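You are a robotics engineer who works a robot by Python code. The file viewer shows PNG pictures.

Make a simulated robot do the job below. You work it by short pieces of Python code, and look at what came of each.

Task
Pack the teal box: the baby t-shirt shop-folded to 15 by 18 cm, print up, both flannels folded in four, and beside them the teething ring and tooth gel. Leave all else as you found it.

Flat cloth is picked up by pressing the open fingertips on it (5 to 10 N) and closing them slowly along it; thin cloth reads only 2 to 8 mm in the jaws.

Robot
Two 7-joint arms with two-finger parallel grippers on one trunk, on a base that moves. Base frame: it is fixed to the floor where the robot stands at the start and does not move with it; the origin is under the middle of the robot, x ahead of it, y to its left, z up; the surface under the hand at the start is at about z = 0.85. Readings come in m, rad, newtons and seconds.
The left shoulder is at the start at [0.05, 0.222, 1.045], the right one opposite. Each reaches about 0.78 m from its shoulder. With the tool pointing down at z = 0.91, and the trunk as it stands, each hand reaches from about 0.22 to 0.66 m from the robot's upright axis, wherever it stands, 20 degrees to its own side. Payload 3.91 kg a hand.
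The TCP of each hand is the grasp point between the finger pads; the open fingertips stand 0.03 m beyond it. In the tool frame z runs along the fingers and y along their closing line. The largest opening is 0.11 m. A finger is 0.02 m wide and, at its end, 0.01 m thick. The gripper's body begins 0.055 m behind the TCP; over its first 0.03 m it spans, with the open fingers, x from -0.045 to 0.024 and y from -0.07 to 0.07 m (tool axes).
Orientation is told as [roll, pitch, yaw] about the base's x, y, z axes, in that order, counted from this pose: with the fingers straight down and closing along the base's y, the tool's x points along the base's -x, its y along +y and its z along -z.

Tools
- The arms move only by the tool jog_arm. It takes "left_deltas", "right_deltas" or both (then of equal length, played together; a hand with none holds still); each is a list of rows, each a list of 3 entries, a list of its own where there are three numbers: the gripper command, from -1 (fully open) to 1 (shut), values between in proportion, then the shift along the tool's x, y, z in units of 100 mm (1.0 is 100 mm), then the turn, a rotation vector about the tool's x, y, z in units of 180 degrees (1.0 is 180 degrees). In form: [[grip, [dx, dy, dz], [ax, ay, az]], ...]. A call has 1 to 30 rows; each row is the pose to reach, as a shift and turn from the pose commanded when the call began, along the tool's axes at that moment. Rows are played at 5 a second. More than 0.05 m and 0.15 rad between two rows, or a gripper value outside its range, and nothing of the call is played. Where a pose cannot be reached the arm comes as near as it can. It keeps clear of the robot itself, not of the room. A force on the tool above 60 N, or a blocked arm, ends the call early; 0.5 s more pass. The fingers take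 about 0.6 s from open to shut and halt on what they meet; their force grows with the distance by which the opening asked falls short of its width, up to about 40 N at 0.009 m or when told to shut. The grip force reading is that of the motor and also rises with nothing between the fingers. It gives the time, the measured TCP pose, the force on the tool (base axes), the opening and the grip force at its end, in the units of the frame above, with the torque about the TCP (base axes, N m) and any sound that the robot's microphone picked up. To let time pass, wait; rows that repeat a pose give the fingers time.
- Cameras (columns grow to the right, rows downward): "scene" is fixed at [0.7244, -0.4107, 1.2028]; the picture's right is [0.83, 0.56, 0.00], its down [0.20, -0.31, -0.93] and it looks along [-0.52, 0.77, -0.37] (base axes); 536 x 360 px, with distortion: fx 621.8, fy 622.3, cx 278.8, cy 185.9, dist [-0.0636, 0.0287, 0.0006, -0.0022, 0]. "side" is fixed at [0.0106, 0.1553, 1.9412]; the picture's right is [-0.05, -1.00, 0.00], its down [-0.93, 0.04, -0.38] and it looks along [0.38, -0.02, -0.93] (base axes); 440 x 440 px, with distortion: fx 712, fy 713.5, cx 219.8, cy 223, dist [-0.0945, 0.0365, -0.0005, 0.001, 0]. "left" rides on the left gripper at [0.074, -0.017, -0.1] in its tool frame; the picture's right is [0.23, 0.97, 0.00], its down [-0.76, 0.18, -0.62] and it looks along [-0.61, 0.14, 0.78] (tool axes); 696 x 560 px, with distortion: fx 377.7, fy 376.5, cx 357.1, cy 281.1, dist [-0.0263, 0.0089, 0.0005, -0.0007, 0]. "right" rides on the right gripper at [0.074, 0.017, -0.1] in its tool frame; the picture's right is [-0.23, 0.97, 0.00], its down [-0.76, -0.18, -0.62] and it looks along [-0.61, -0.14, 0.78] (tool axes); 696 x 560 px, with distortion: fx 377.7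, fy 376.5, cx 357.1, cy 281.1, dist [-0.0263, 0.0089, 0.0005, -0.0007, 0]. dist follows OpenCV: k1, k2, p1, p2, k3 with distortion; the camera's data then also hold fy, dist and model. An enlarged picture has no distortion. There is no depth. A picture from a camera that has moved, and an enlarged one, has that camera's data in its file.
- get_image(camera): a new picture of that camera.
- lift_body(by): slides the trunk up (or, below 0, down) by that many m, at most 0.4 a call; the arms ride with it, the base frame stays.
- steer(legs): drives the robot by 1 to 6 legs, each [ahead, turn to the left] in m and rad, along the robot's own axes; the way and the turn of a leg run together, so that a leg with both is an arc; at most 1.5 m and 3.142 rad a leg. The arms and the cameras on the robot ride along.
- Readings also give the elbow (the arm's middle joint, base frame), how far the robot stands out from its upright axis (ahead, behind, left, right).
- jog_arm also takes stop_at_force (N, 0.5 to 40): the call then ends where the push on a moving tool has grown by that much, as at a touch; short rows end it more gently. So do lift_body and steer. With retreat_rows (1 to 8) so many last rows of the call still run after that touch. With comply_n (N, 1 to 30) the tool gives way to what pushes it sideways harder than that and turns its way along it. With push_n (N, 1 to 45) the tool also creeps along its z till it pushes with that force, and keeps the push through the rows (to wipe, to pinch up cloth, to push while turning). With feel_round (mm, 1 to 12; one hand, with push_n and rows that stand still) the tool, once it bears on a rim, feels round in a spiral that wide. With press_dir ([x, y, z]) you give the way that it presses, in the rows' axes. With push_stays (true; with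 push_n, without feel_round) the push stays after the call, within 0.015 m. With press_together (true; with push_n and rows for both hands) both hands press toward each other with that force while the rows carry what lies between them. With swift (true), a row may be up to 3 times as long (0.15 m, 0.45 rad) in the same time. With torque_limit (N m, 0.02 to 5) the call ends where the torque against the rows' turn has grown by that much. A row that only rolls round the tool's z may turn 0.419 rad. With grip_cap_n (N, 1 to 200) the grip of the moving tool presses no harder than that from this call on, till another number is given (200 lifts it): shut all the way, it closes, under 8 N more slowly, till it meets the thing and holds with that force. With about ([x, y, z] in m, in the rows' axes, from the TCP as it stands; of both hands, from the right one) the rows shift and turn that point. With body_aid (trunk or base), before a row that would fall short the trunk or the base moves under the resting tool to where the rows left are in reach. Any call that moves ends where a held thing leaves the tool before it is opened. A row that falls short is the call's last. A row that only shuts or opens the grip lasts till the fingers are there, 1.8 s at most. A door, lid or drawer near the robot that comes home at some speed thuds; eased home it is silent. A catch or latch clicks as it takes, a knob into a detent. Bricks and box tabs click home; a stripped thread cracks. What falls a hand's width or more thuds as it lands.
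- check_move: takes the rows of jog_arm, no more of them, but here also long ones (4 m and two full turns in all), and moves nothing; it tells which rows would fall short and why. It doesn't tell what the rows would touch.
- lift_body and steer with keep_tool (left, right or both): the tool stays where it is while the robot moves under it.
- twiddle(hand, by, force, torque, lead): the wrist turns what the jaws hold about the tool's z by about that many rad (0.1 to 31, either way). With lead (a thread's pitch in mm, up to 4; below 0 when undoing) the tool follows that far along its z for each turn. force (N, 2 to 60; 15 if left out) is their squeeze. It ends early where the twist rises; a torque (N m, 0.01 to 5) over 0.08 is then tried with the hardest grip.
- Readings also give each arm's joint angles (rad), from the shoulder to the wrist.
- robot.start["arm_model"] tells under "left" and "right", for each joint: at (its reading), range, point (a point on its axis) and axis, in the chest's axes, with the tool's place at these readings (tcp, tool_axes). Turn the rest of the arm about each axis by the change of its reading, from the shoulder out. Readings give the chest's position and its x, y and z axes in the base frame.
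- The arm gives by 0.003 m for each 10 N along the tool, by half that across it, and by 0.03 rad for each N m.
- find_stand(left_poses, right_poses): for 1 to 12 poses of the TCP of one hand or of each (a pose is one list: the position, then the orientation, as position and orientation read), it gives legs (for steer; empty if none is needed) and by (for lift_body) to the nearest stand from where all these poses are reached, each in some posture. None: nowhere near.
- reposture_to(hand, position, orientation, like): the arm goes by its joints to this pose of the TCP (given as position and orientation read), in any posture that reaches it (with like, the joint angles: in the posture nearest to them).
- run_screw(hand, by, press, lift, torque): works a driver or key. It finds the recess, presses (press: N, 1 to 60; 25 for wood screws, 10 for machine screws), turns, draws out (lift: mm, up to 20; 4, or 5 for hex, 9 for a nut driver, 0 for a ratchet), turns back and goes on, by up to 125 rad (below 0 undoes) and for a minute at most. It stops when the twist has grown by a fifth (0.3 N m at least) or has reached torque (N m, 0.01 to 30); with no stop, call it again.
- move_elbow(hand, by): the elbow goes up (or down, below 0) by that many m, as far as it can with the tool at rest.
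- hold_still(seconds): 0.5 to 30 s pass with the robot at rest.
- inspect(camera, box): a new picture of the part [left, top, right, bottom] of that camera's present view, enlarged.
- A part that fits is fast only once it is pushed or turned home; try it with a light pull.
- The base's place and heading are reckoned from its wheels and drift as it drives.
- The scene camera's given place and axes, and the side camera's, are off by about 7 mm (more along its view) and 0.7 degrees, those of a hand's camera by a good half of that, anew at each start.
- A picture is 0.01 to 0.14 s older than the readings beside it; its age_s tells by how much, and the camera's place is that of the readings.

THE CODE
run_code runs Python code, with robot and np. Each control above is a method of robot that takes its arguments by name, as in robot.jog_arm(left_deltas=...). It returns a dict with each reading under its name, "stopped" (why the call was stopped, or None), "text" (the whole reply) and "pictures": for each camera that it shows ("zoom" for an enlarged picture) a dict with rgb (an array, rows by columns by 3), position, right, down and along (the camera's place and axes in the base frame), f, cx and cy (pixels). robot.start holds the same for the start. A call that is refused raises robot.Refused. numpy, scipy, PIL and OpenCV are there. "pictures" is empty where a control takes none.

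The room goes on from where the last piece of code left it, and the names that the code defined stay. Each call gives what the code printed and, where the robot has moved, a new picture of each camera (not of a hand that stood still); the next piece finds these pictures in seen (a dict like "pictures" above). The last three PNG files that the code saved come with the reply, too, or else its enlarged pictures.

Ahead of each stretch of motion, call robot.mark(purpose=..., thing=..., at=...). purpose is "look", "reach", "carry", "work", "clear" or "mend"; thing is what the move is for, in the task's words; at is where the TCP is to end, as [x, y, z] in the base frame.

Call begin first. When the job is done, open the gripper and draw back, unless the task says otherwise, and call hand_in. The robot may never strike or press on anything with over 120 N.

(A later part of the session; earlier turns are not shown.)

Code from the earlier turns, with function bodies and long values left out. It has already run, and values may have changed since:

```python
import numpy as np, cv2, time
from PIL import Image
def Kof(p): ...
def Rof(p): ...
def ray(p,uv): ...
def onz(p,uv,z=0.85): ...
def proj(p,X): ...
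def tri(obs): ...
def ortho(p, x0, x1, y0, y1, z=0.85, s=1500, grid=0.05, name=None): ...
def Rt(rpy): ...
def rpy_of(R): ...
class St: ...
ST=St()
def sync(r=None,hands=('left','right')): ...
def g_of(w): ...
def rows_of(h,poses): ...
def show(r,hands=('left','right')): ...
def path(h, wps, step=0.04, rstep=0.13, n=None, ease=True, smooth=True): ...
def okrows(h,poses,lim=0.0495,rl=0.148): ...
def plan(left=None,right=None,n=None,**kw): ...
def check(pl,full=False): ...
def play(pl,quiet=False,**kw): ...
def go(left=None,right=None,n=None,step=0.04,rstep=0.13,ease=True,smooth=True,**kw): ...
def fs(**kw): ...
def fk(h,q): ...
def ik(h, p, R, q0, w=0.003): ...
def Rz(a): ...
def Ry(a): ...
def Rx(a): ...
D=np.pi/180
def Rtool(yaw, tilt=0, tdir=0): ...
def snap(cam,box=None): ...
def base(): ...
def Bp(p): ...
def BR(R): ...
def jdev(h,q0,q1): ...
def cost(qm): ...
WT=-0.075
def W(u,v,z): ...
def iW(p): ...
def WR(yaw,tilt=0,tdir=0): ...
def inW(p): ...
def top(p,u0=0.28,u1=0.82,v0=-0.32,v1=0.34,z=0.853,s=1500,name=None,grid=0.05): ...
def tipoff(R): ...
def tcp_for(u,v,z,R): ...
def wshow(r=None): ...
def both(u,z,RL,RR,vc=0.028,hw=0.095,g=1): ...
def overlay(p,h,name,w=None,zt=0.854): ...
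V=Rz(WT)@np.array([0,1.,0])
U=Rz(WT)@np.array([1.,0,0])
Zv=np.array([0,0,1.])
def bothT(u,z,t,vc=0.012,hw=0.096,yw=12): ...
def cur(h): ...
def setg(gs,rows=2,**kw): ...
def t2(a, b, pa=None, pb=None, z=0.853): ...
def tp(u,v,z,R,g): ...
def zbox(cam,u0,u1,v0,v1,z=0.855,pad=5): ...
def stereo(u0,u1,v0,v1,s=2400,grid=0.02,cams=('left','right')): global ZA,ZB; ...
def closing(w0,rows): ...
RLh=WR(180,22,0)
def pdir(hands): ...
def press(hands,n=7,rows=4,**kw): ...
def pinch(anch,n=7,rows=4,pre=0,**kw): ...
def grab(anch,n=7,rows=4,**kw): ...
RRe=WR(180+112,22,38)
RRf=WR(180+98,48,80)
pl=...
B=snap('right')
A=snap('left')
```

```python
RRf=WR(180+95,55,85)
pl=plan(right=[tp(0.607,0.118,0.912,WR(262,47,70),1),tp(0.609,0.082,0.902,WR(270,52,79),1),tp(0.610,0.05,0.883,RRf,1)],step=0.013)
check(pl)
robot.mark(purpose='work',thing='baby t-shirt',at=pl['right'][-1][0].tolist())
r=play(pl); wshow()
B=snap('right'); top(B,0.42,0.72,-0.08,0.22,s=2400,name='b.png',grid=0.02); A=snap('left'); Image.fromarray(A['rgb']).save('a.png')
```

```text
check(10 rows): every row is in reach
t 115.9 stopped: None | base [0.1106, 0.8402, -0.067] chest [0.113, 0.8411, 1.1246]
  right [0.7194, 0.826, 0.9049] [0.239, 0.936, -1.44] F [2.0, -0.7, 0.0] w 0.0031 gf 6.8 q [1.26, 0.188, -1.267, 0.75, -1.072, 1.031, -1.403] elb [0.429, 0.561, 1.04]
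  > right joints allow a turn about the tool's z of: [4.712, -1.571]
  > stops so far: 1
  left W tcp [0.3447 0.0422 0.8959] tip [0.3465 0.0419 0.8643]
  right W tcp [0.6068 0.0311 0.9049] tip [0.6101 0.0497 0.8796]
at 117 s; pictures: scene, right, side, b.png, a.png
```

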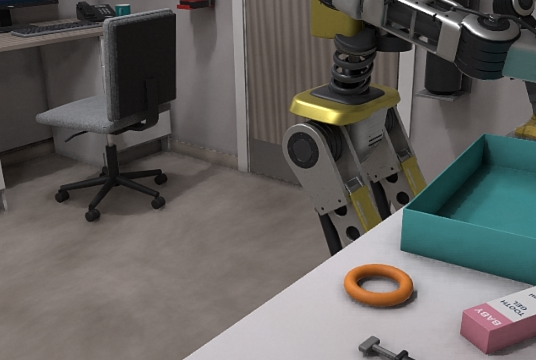

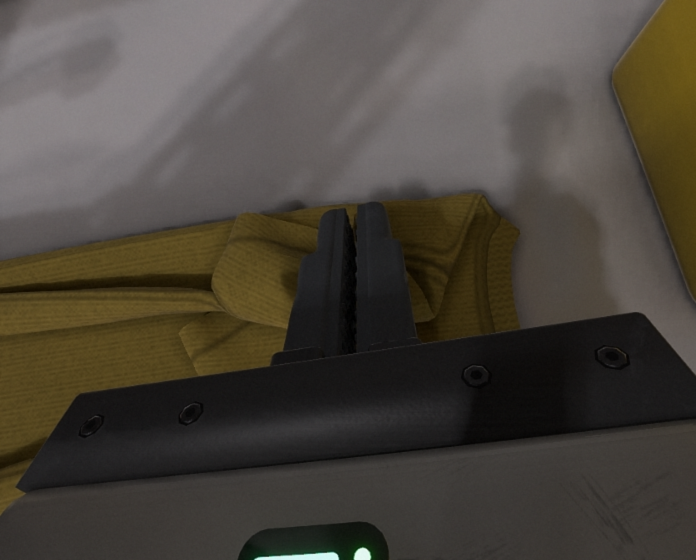

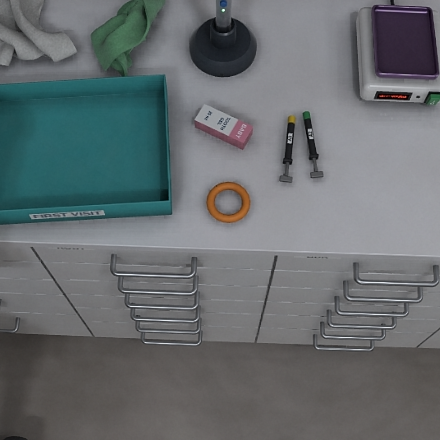

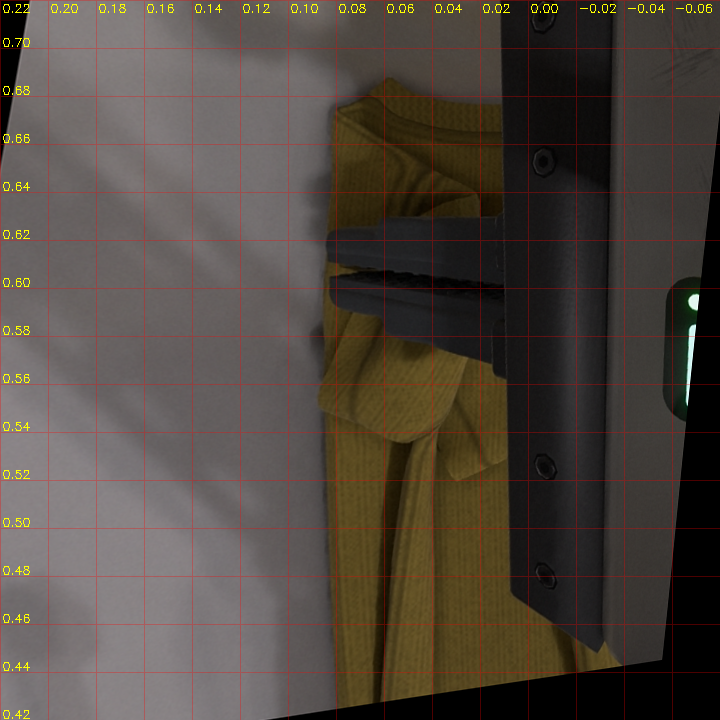

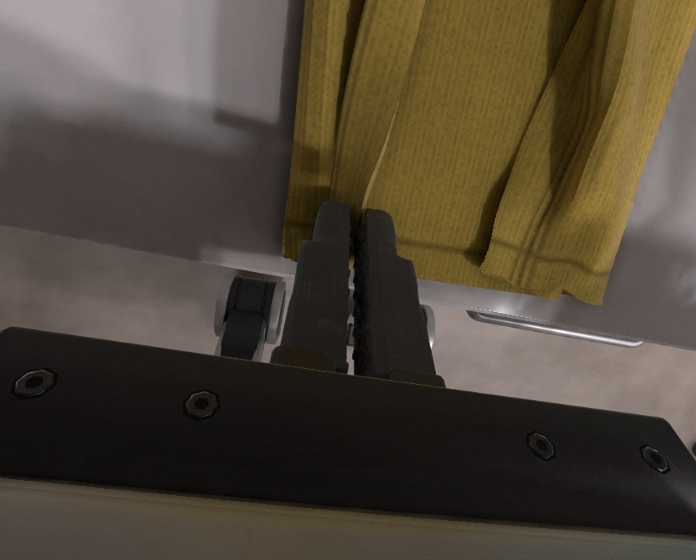

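```python
def chain(a,b):
    # a: dense rows per hand, then b: waypoints planned from their end
    keep={h:list(ST.cmd[h]) for h in a}
    for h in a: ST.cmd[h]=list(a[h][-1])
    try: p=plan(**b)
    finally:
        for h in a: ST.cmd[h]=keep[h]
    return {h:a[h]+p[h] for h in a}
pL0,RL0,_=cur('left'); pR0,RR0,_=cur('right')
gl=g_of(0.022); gr=g_of(0.035)
lookL=(W(0.49,0.17,1.11),WR(180,28),g_of(0.11)); lookR=(W(0.49,-0.14,1.13),WR(180,28),g_of(0.11))
a=dict(left=[(pL0-0.002*V,RL0,1),(pL0-0.007*V,RL0,gl),(pL0-0.015*V-0.001*Zv,RL0,gl),(pL0-0.025*V-0.002*Zv,RL0,gl),(pL0-0.036*V-0.001*Zv,RL0,gl),(pL0-0.043*V+0.008*Zv,RL0,gl)],
       right=[(pR0-0.001*V,RR0,gr),(pR0-0.003*V-0.003*Zv,RR0,gr),(pR0-0.014*V-0.006*Zv,RR0,gr),(pR0-0.028*V-0.007*Zv,RR0,gr),(pR0-0.043*V-0.006*Zv,RR0,gr),(pR0-0.056*V+0.003*Zv,RR0,gr)])
pl=chain(a,dict(left=[(a['left'][-1][0]+0.06*Zv+0.01*V,RL0,gl),lookL],right=[(a['right'][-1][0]+0.05*Zv-0.03*V,WR(260,45,75),gr),lookR])); check(pl)
robot.mark(purpose='clear',thing='baby t-shirt',at=lookL[0].tolist())
r=play(pl)
stereo(0.32,0.73,-0.14,0.18)
```

```text
check(21 rows): every row is in reach
  sync left err 0.0055
t 121.4 stopped: None | base [0.1106, 0.8402, -0.067] chest [0.1129, 0.841, 1.1254]
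  left [0.6152, 0.9754, 1.1053] [0.007, 0.476, 3.072] F [-1.0, 0.2, -0.7] w 0.11 gf 0.1 q [2.201, 0.73, -1.869, 1.829, -1.503, 1.344, 1.07] elb [0.381, 1.231, 1.259]
  right [0.5894, 0.665, 1.1276] [0.004, 0.494, 3.061] F [0.5, -0.9, 1.0] w 0.11 gf 0.1 q [2.105, 0.677, -1.67, 1.806, -1.564, 1.501, 1.14] elb [0.348, 0.432, 1.248]
  > left joints allow a turn about the tool's z of: [4.014, -1.92]
  > right joints allow a turn about the tool's z of: [1.745, -4.014]
  > stops so far: 1
at 121 s; pictures: scene, right, left, side, a.png, b.png
```

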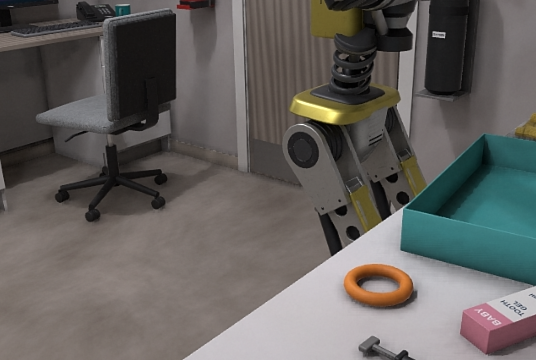

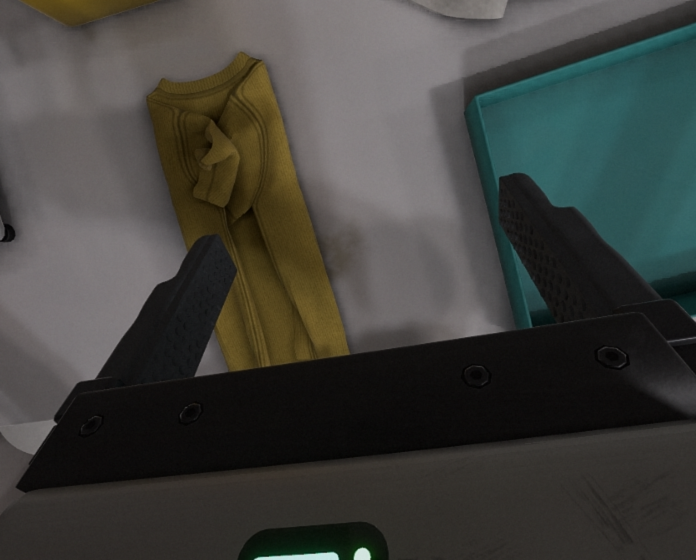

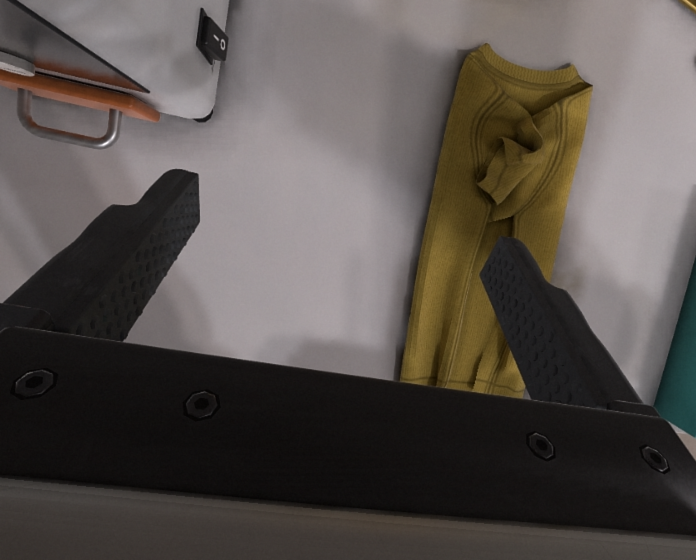

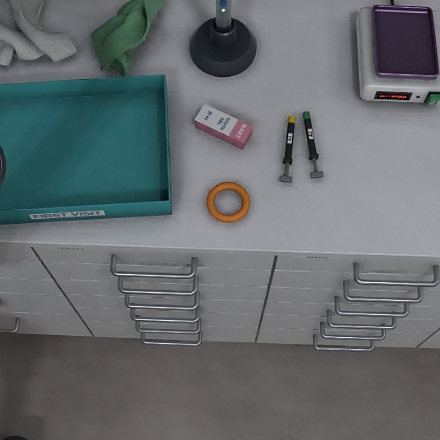

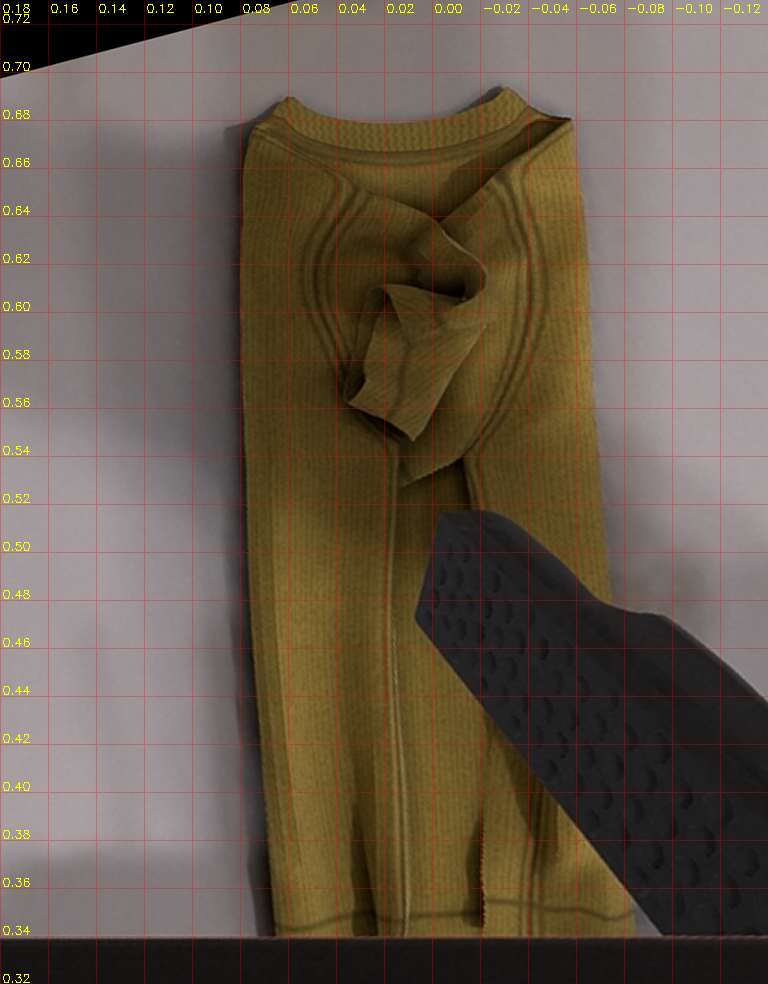

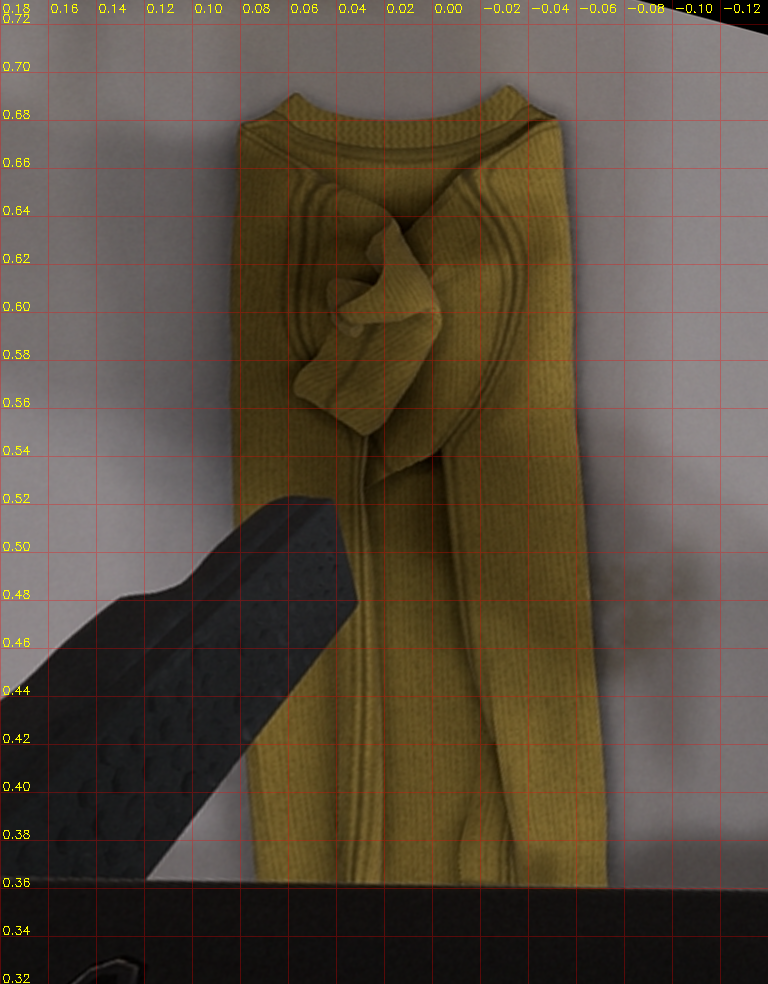

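```python
Rs=WR(180,10,0); gc=g_of(0.012)
RRd=WR(180,15,0)
pl=plan(left=[tp(0.575,0.10,0.92,WR(180,8),gc),tp(0.582,0.078,0.876,WR(180,6),gc)],right=[tp(0.43,-0.14,1.02,WR(180,18),gc)],step=0.03)
s2=chain({'left':pl['left']},dict(left=[tp(0.582,0.055,0.8705,WR(180,6),gc),tp(0.582,-0.025,0.8705,WR(180,12),gc),tp(0.582,-0.04,0.882,WR(180,13),gc)],step=0.012))
s2['right']=pl['right']+[pl['right'][-1]]*(len(s2['left'])-len(pl['right']))
s3=chain(s2,dict(left=[tp(0.58,-0.02,0.93,WR(172,15,-10),gc),tp(0.575,0.12,1.0,WR(140,25,-40),g_of(0.034))],right=[tp(0.425,-0.10,0.98,WR(180,17),gc)],step=0.03))
check(s3)
robot.mark(purpose='work',thing='baby t-shirt',at=s2['left'][-1][0].tolist())
r=play(s3); wshow()
stereo(0.32,0.73,-0.14,0.18)
```

```text
check(30 rows): every row is in reach
t 128.0 stopped: None | base [0.1106, 0.8401, -0.067] chest [0.1129, 0.841, 1.1249]
  left [0.6919, 0.9187, 1.0327] [-0.005, 0.438, 2.365] F [0.3, 0.4, -1.3] w 0.0344 gf 0.1 q [1.873, 0.565, -1.775, 1.415, -1.37, 1.138, 0.124] elb [0.437, 1.186, 1.199]
  right [0.5279, 0.7095, 1.009] [0.007, 0.3, 3.061] F [0.8, -1.2, 1.1] w 0.0118 gf 0.1 q [1.943, 0.62, -1.758, 2.023, -1.585, 1.426, 1.415] elb [0.376, 0.444, 1.213]
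  > left joints allow a turn about the tool's z of: [3.142, -2.967]
  > right joints allow a turn about the tool's z of: [1.571, -4.363]
  > stops so far: 1
  left W tcp [0.5724 0.1214 1.0327] tip [0.5753 0.1192 1.0013]
  right W tcp [ 0.4245 -0.0995  1.009 ] tip [ 0.4239 -0.0997  0.9774]
at 128 s; pictures: scene, right, left, side, a.png, b.png
```

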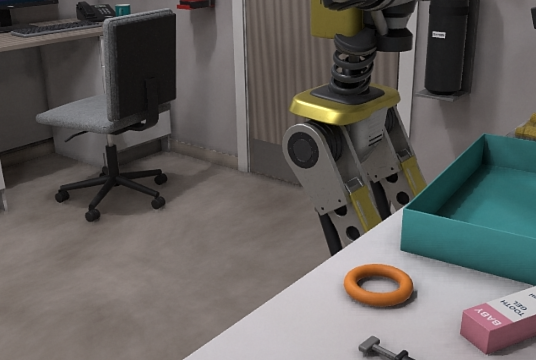

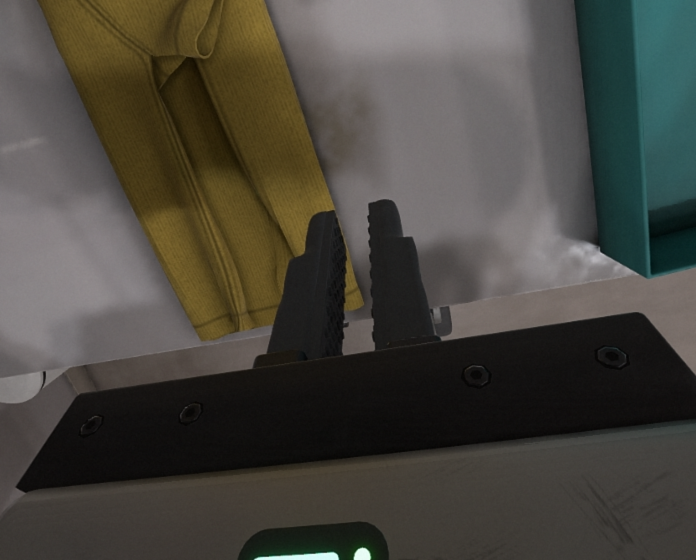

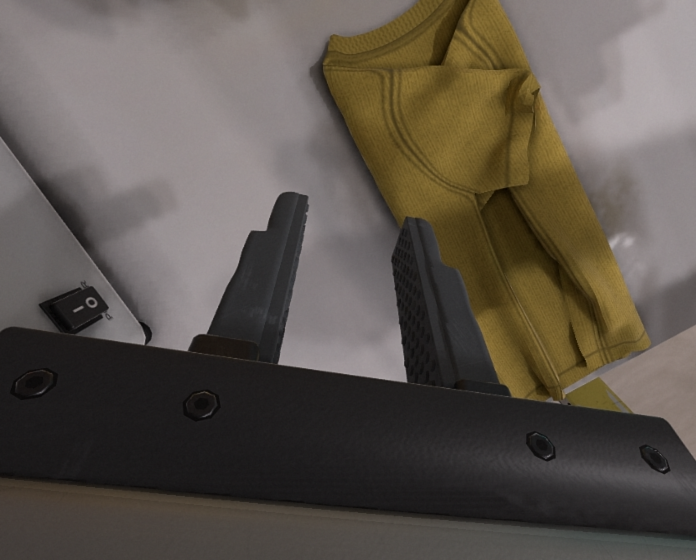

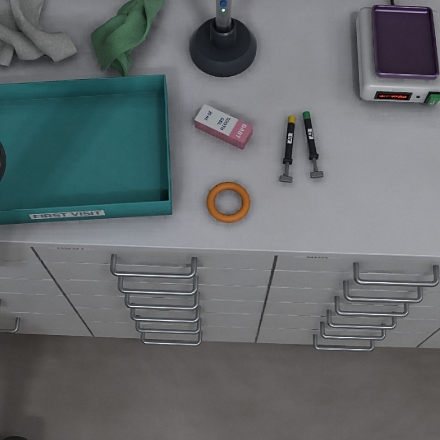

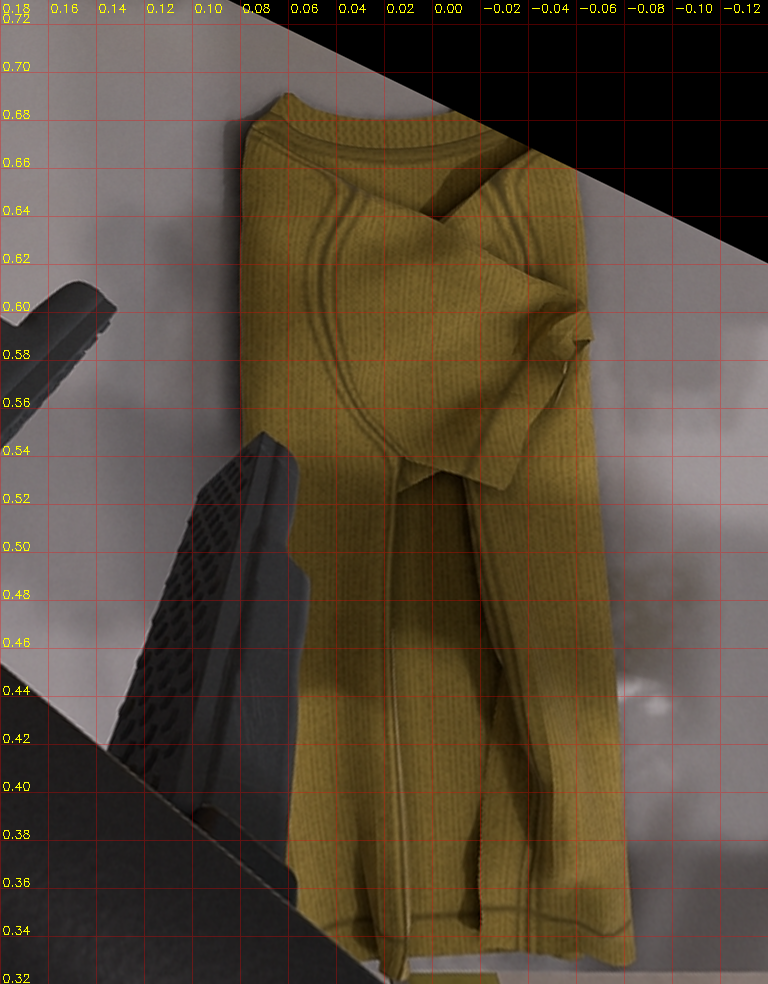

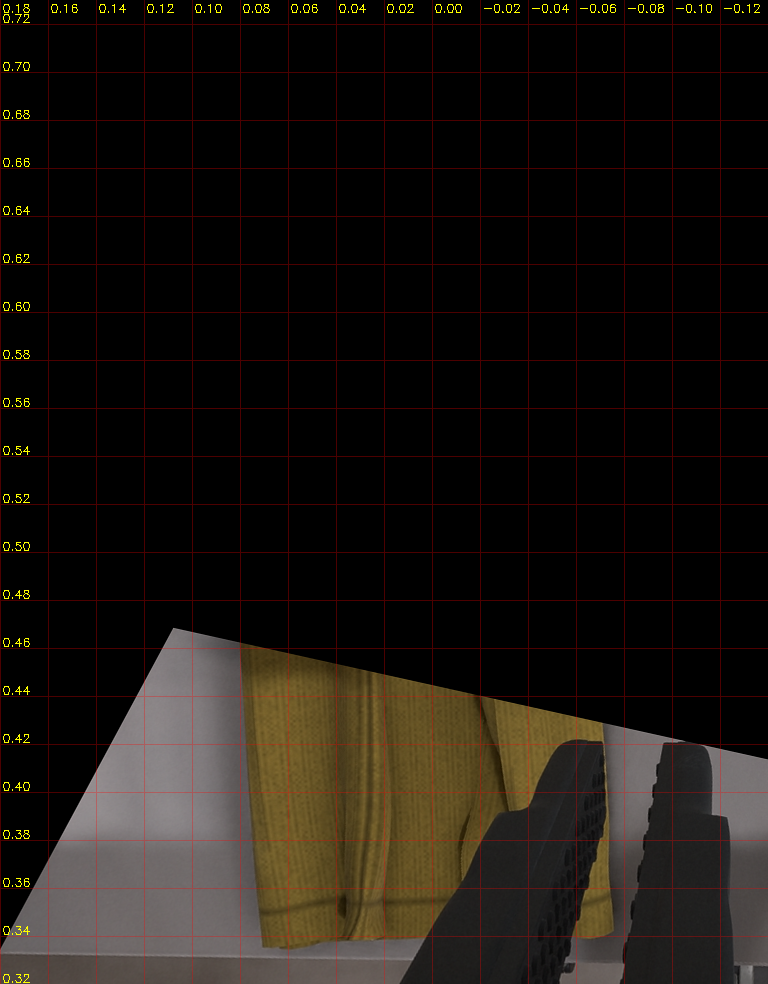

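```python
robot.mark(purpose='reach',thing='baby t-shirt',at=tcp_for(0.405,0.002,0.854,RRd).tolist())
r=go(right=[tp(0.408,-0.015,0.91,RRd,1),tp(0.405,0.002,0.875,RRd,1),tp(0.405,0.002,0.8545,RRd,1)],step=0.022,quiet=True)
p,R,g=cur('right'); d=Rz(WT)@np.array([-0.045,-0.002,0])
robot.mark(purpose='work',thing='baby t-shirt',at=(p+d).tolist())
rows=[(p,R,1)]*3+[(p+d*s,R,1) for s in (0.08,0.22,0.4,0.6,0.78,0.92,1,1)]
r=play({'right':rows},push_n=4.5,press_dir=pdir(['right'])); wshow()
stereo(0.28,0.70,-0.14,0.18,cams=('left',))
```

```text
sync right err 0.0024
t 132.8 stopped: None | base [0.1106, 0.8402, -0.067] chest [0.1127, 0.841, 1.1247]
  right [0.4736, 0.8144, 0.884] [0.007, 0.269, 3.068] F [2.0, -0.9, 6.3] w 0.0 gf 30.8 q [1.702, 0.239, -1.894, 2.014, -1.85, 1.323, 1.841] elb [0.436, 0.545, 1.157]
  > right joints allow a turn about the tool's z of: [1.222, -4.887]
  > stops so far: 1
  left W tcp [0.5724 0.1214 1.0326] tip [0.5753 0.1192 1.0012]
  right W tcp [0.3625 0.0011 0.884 ] tip [0.3609 0.0009 0.8524]
at 133 s; pictures: scene, right, side, a.png
```

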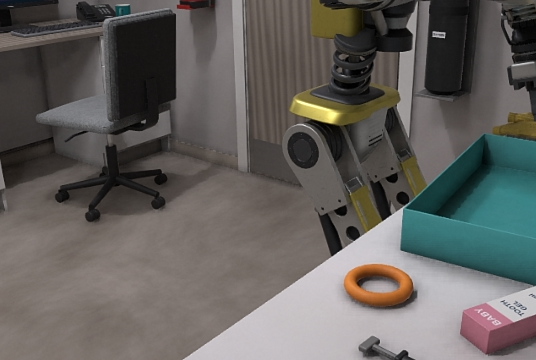

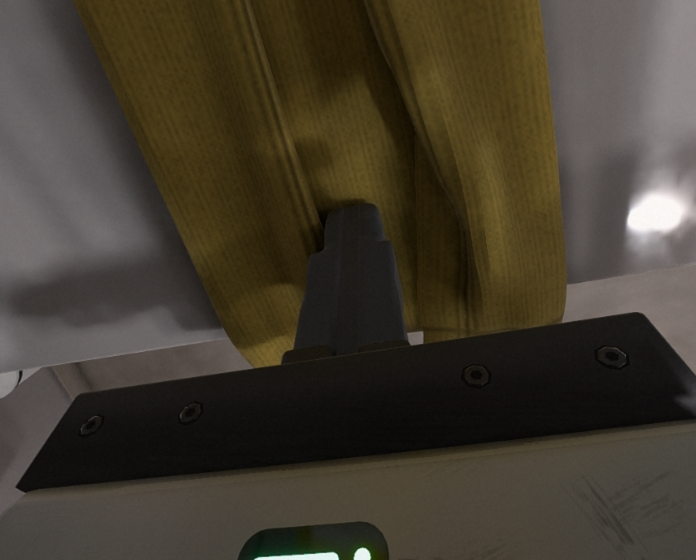

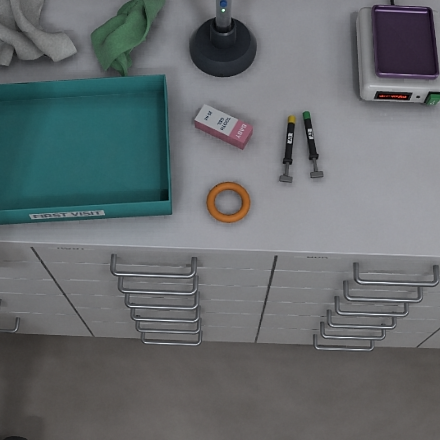

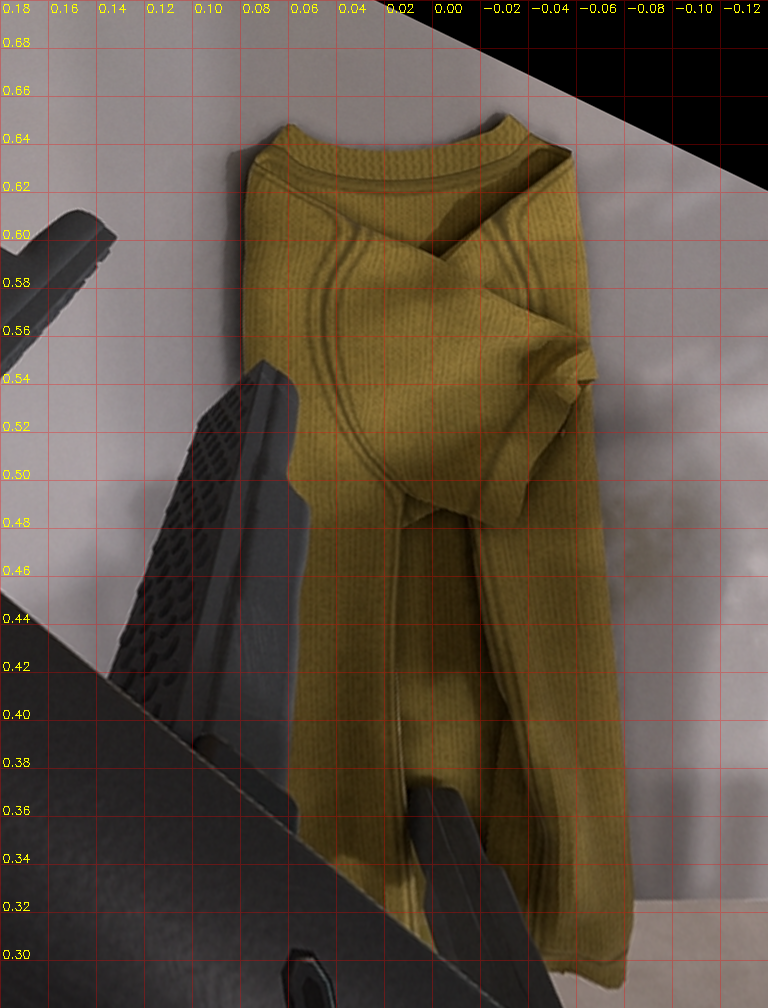

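```python
RLc=WR(180-80,40,-80); RRc=WR(180+80,40,80)
def rotv(R,phi): return Rz(WT)@Ry(-phi*D)@Rz(-WT)@R
g3=g_of(0.03)
hov=dict(left=[tp(0.60,0.09,0.93,WR(115,36,-65),g3),tp(0.615,0.060,0.88,RLc,g3)],right=[tp(0.37,0.0,0.90,RRd,1),tp(0.50,-0.06,0.96,WR(225,30,45),g3),tp(0.605,-0.05,0.92,WR(255,38,75),g3),tp(0.617,-0.040,0.88,RRc,g3)])
pl=plan(**hov,step=0.03); check(pl)
def foldwp(phi,ue=0.316):
    L=[];Rr_=[]
    for u,z,f,dv in ((0.603,0.853,0,0),(0.597,0.878,0.05,0),(0.555,0.93,0.25,-0.002),(0.47,0.965,0.55,-0.005),(0.38,0.945,0.85,-0.009),(ue,0.892,1,-0.011)):
        c0=W(0,0,0); 
        for out,R,v in((L,RLc,0.058),(Rr_,RRc,-0.038)):
            Rn=rotv(R,phi*f); off=Rn@(R.T@tipoff(R)); out.append((W(u,v+dv,z)-off,Rn,1))
    return L,Rr_
for phi in (30,45):
    L,Rr_=foldwp(phi); check(plan(left=hov['left']+[hov['left'][-1]]*2+L,right=hov['right']+Rr_))
```

```text
check(16 rows): every row is in reach
check(26 rows): left hand would fall short: row 24, 25, 26 (row 24: joint 4 at its end (1 is at the shoulder); short by 0.019 m and 0.017 rad; the last pose is in reach with the trunk moved by 0.05 m; with body_aid the robot looks for a place from which the rows are in reach)
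right hand would fall short: row 24, 25, 26 (row 24: joint 4 at its end (1 is at the shoulder); short by 0.007 m and 0.0 rad; the last pose is in reach with the trunk moved by 0.1 m; with body_aid the robot looks for a place from which the rows are in reach)
check(26 rows): left hand would fall short: row 22, 23, 24, 25, 26 (row 22: joint 4 at its end (1 is at the shoulder); short by 0.006 m and 0.017 rad; the last pose is in reach with the trunk moved by 0.05 m; with body_aid the robot looks for a place from which the rows are in reach)
right hand would fall short: row 23, 24, 25, 26 (row 23: joint 4 at its end (1 is at the shoulder); short by 0.007 m and 0.017 rad; the last pose is in reach with the trunk moved by 0.1 m; with body_aid the robot looks for a place from which the rows are in reach)
at 133 s; pictures: scene, side
```

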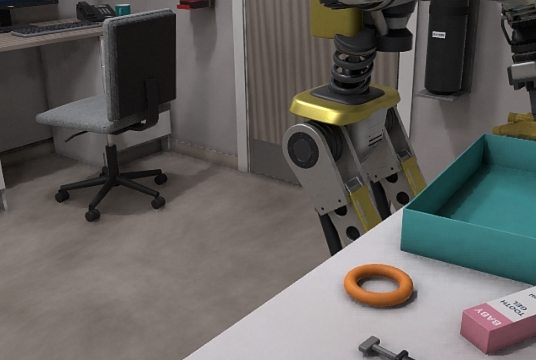

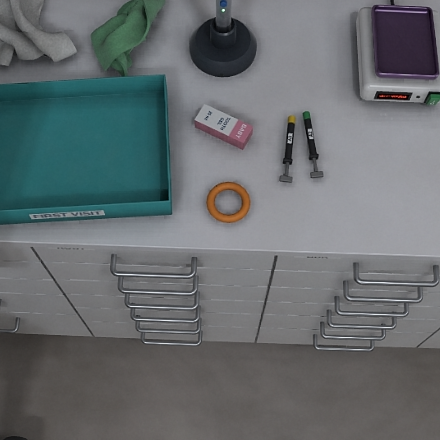

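```python
for phi in (18,10,0):
    L,Rr_=foldwp(phi); print(phi); check(plan(left=hov['left']+[hov['left'][-1]]*2+L,right=hov['right']+Rr_))
```

```text
18
check(26 rows): left hand would fall short: row 26 (row 26: joint 4 at its end (1 is at the shoulder); short by 0.02 m and 0.017 rad; the last pose is in reach with the trunk moved by 0.05 m; with body_aid the robot looks for a place from which the rows are in reach)
right hand would fall short: row 26 (row 26: joint 4 at its end (1 is at the shoulder); short by 0.031 m and 0.017 rad; the last pose is in reach with the trunk moved by 0.05 m; with body_aid the robot looks for a place from which the rows are in reach)
10
check(26 rows): every row is in reach
0
check(26 rows): every row is in reach
at 133 s; pictures: scene, side
```

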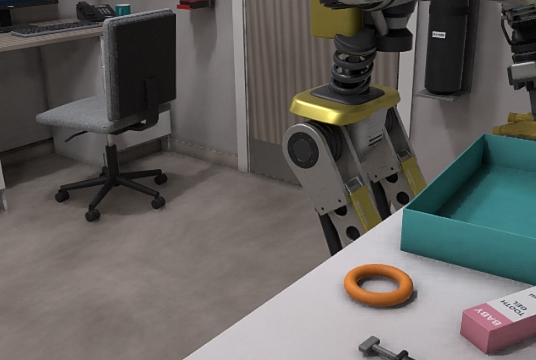

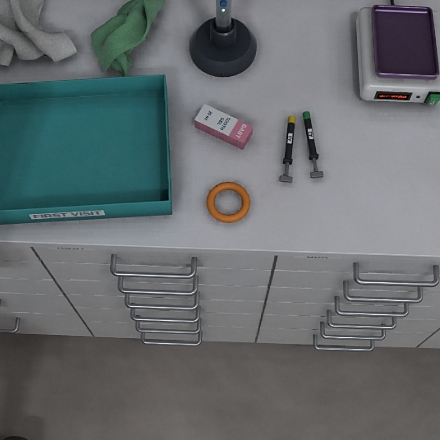

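```python
hov['right']=[tp(0.361,0.001,0.885,RRd,1),tp(0.40,-0.015,0.93,WR(190,18,10),1)]+hov['right'][1:]
pl=plan(**hov,step=0.03); check(pl)
robot.mark(purpose='reach',thing='baby t-shirt',at=hov['left'][-1][0].tolist())
r=play(pl); wshow()
A2=snap('left'); B2=snap('right'); overlay(A2,'left','a.png',zt=0.857); overlay(B2,'right','b.png',zt=0.857)
```

```text
check(16 rows): every row is in reach
t 136.5 stopped: None | base [0.1106, 0.8402, -0.067] chest [0.1128, 0.8411, 1.1249]
  left [0.7299, 0.8649, 0.9105] [-0.007, 0.7, 1.663] F [0.2, 1.3, -0.1] w 0.0314 gf 0.0 q [1.417, 0.351, -1.504, 0.857, -1.084, 1.086, -1.082] elb [0.465, 1.1249, 1.082]
  right [0.7201, 0.7421, 0.906] [-0.014, 0.696, -1.833] F [1.7, -0.8, 0.7] w 0.029 gf 0.1 q [1.388, 0.347, -1.454, 0.871, -1.145, 1.091, -1.03] elb [0.425, 0.515, 1.075]
  > left joints allow a turn about the tool's z of: [1.92, -4.538]
  > right joints allow a turn about the tool's z of: [4.189, -1.92]
  > stops so far: 1
  left W tcp [0.6143 0.0706 0.9105] tip [0.6165 0.0592 0.8811]
  right W tcp [ 0.6138 -0.0526  0.906 ] tip [ 0.6155 -0.0411  0.8766]
at 136 s; pictures: scene, right, left, side, a.png, b.png
```

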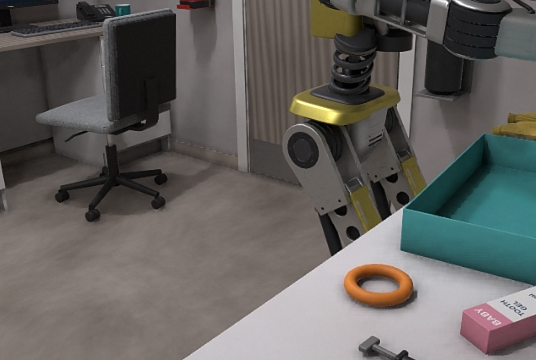

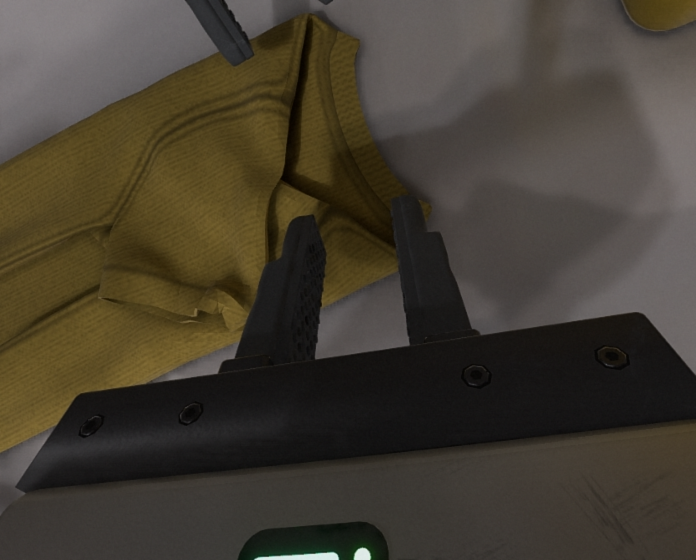

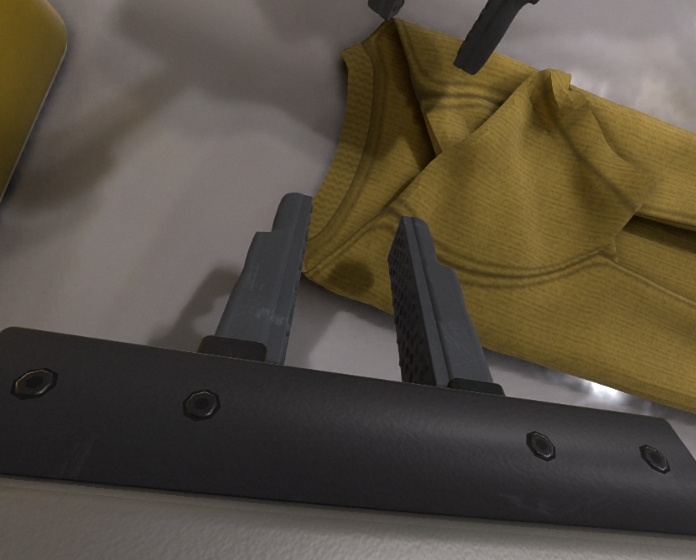

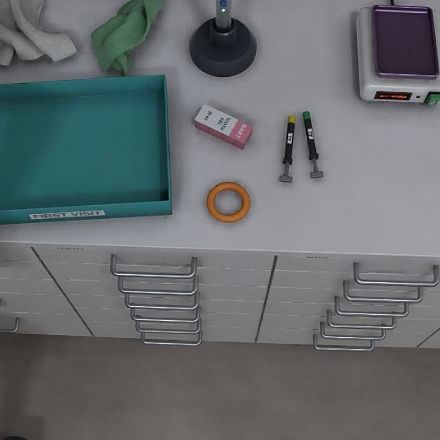

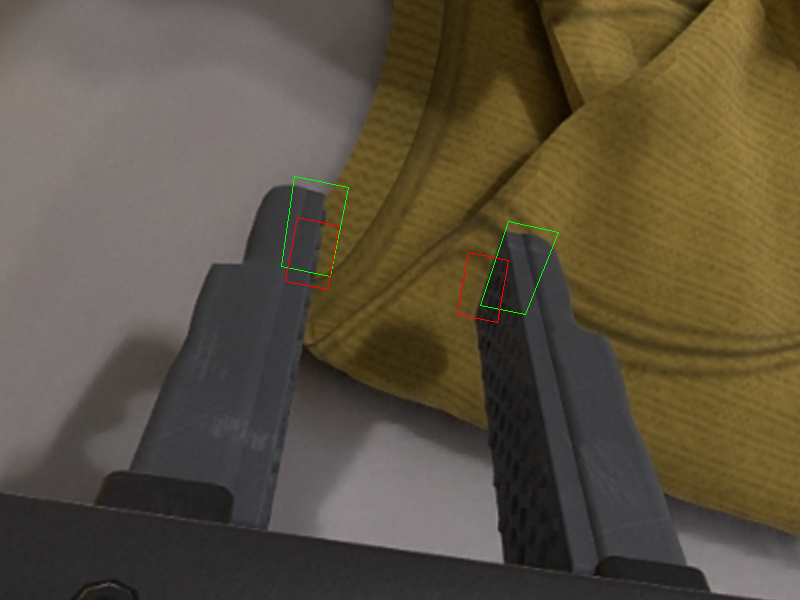

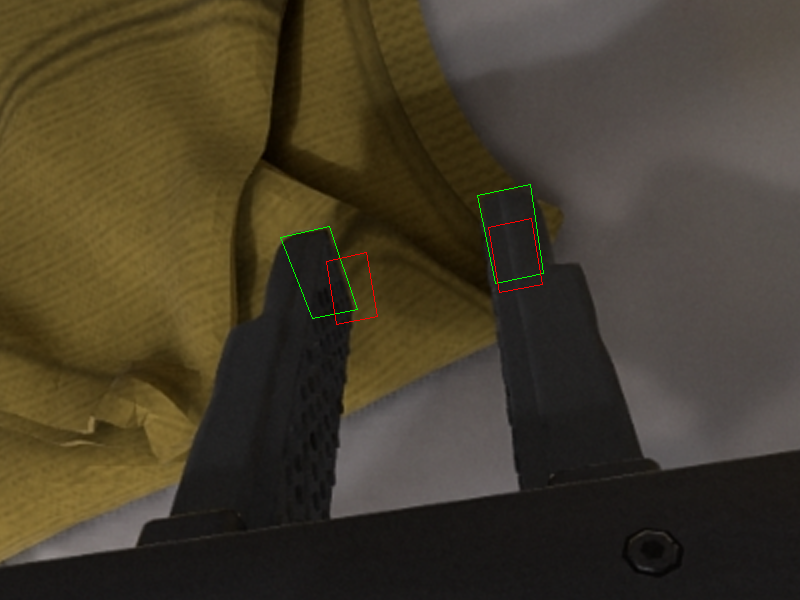

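```python
robot.mark(purpose='work',thing='baby t-shirt',at=tcp_for(0.613,0.058,0.854,RLc).tolist())
r=go(left=[tp(0.6125,0.058,0.856,RLc,g3)],right=[tp(0.614,-0.037,0.8565,RRc,g3)],n=4,quiet=True)
r=grab({'left':-U,'right':-U},n=8)
```

```text
pressed [('left', 7.5, 0.8825), ('right', 7.9, 0.8836)]
  sync left err 0.0018
  sync right err 0.0004
t 140.8 stopped: None | base [0.1106, 0.8402, -0.067] chest [0.1118, 0.8412, 1.1249]
  left [0.7161, 0.8619, 0.8823] [-0.014, 0.709, 1.662] F [2.2, 1.3, 8.5] w 0.0028 gf 9.2 q [1.361, 0.384, -1.515, 0.937, -1.107, 1.009, -1.07] elb [0.46, 1.135, 1.067]
  right [0.7056, 0.7479, 0.8836] [-0.005, 0.705, -1.829] F [4.2, -1.0, 7.3] w 0.0026 gf 9.0 q [1.34, 0.389, -1.468, 0.972, -1.173, 1.012, -0.995] elb [0.418, 0.504, 1.062]
  > left joints allow a turn about the tool's z of: [1.92, -4.538]
  > right joints allow a turn about the tool's z of: [4.189, -1.92]
  > stops so far: 1
  left W tcp [0.6008 0.0666 0.8823] tip [0.6032 0.0549 0.853 ]
  right W tcp [ 0.5989 -0.0479  0.8836] tip [ 0.6009 -0.0362  0.8543]
at 141 s; pictures: scene, right, left, side
```

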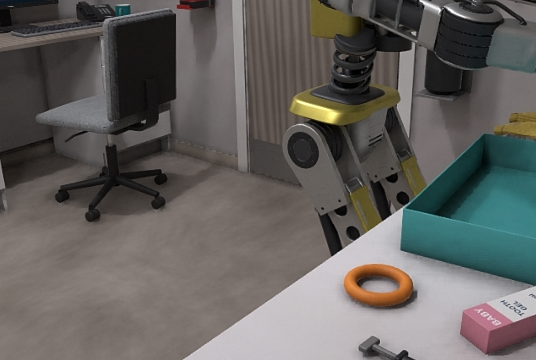

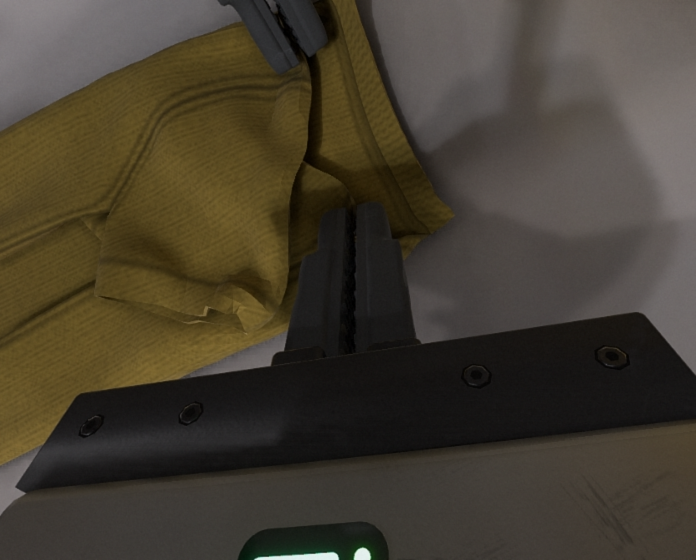

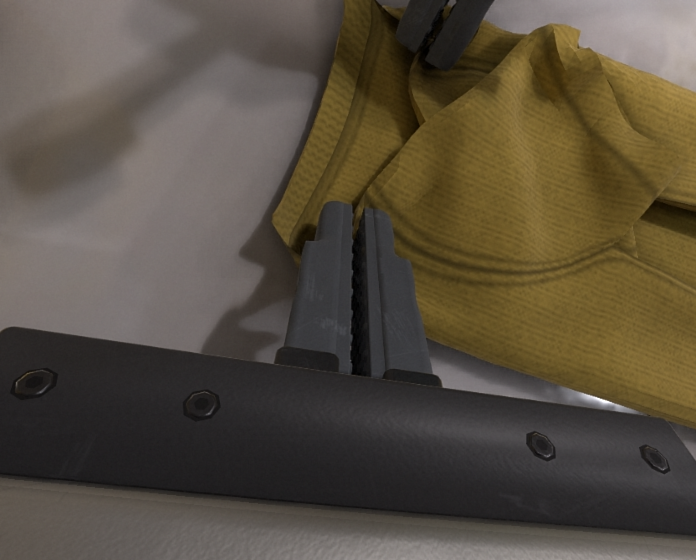

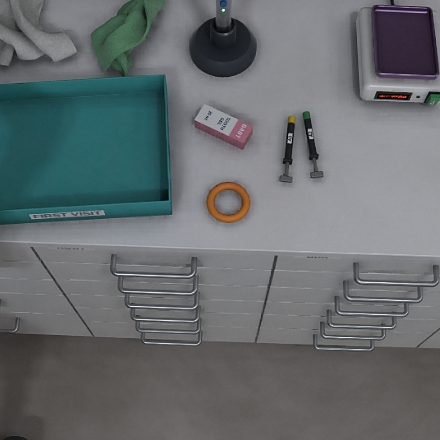

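```python
def foldwp(pts):
    L=[];Rr_=[]
    for u,z,phi,dv in pts:
        for out,R,v,du in((L,RLc,0.055,0.001),(Rr_,RRc,-0.036,-0.001)):
            Rn=rotv(R,phi); off=Rn@(R.T@tipoff(R)); out.append((W(u+du,v+dv,z)-off,Rn,1))
    return L,Rr_
L,Rr_=foldwp([(0.598,0.878,2,0),(0.565,0.925,12,-0.002),(0.49,0.958,28,-0.005),(0.43,0.95,34,-0.008),(0.39,0.925,36,-0.011)])
pl=plan(left=L,right=Rr_,step=0.016); check(pl)
robot.mark(purpose='work',thing='baby t-shirt',at=L[-1][0].tolist())
r=play(pl); wshow()
A=snap('left'); B=snap('right'); top(A,0.26,0.56,-0.14,0.16,z=0.868,s=2400,name='a.png',grid=0.02); top(B,0.26,0.56,-0.14,0.16,z=0.868,s=2400,name='b.png',grid=0.02);
```

```text
check(20 rows): every row is in reach
  sync left err 0.0058
t 145.2 stopped: None | base [0.1106, 0.8402, -0.067] chest [0.1128, 0.841, 1.1248]
  left [0.4852, 0.8679, 0.9422] [-0.796, 0.635, 1.159] F [2.2, 1.7, -1.3] w 0.0025 gf 8.3 q [1.312, 0.967, -1.649, 2.447, -2.642, 0.782, 0.202] elb [0.371, 1.281, 1.076]
  right [0.4761, 0.7548, 0.9445] [0.799, 0.635, -1.307] F [2.2, -1.1, 1.6] w 0.0024 gf 8.4 q [1.237, 1.016, -1.567, 2.471, -2.623, 0.798, 0.155] elb [0.297, 0.364, 1.068]
  > left joints allow a turn about the tool's z of: [3.491, -4.014]
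  > right joints allow a turn about the tool's z of: [4.014, -3.491]
  > stops so far: 1
  left W tcp [0.3701 0.0553 0.9422] tip [0.3889 0.0441 0.9194]
  right W tcp [ 0.3695 -0.0582  0.9445] tip [ 0.3883 -0.0469  0.9217]
at 146 s; pictures: scene, right, left, side, a.png, b.png
```

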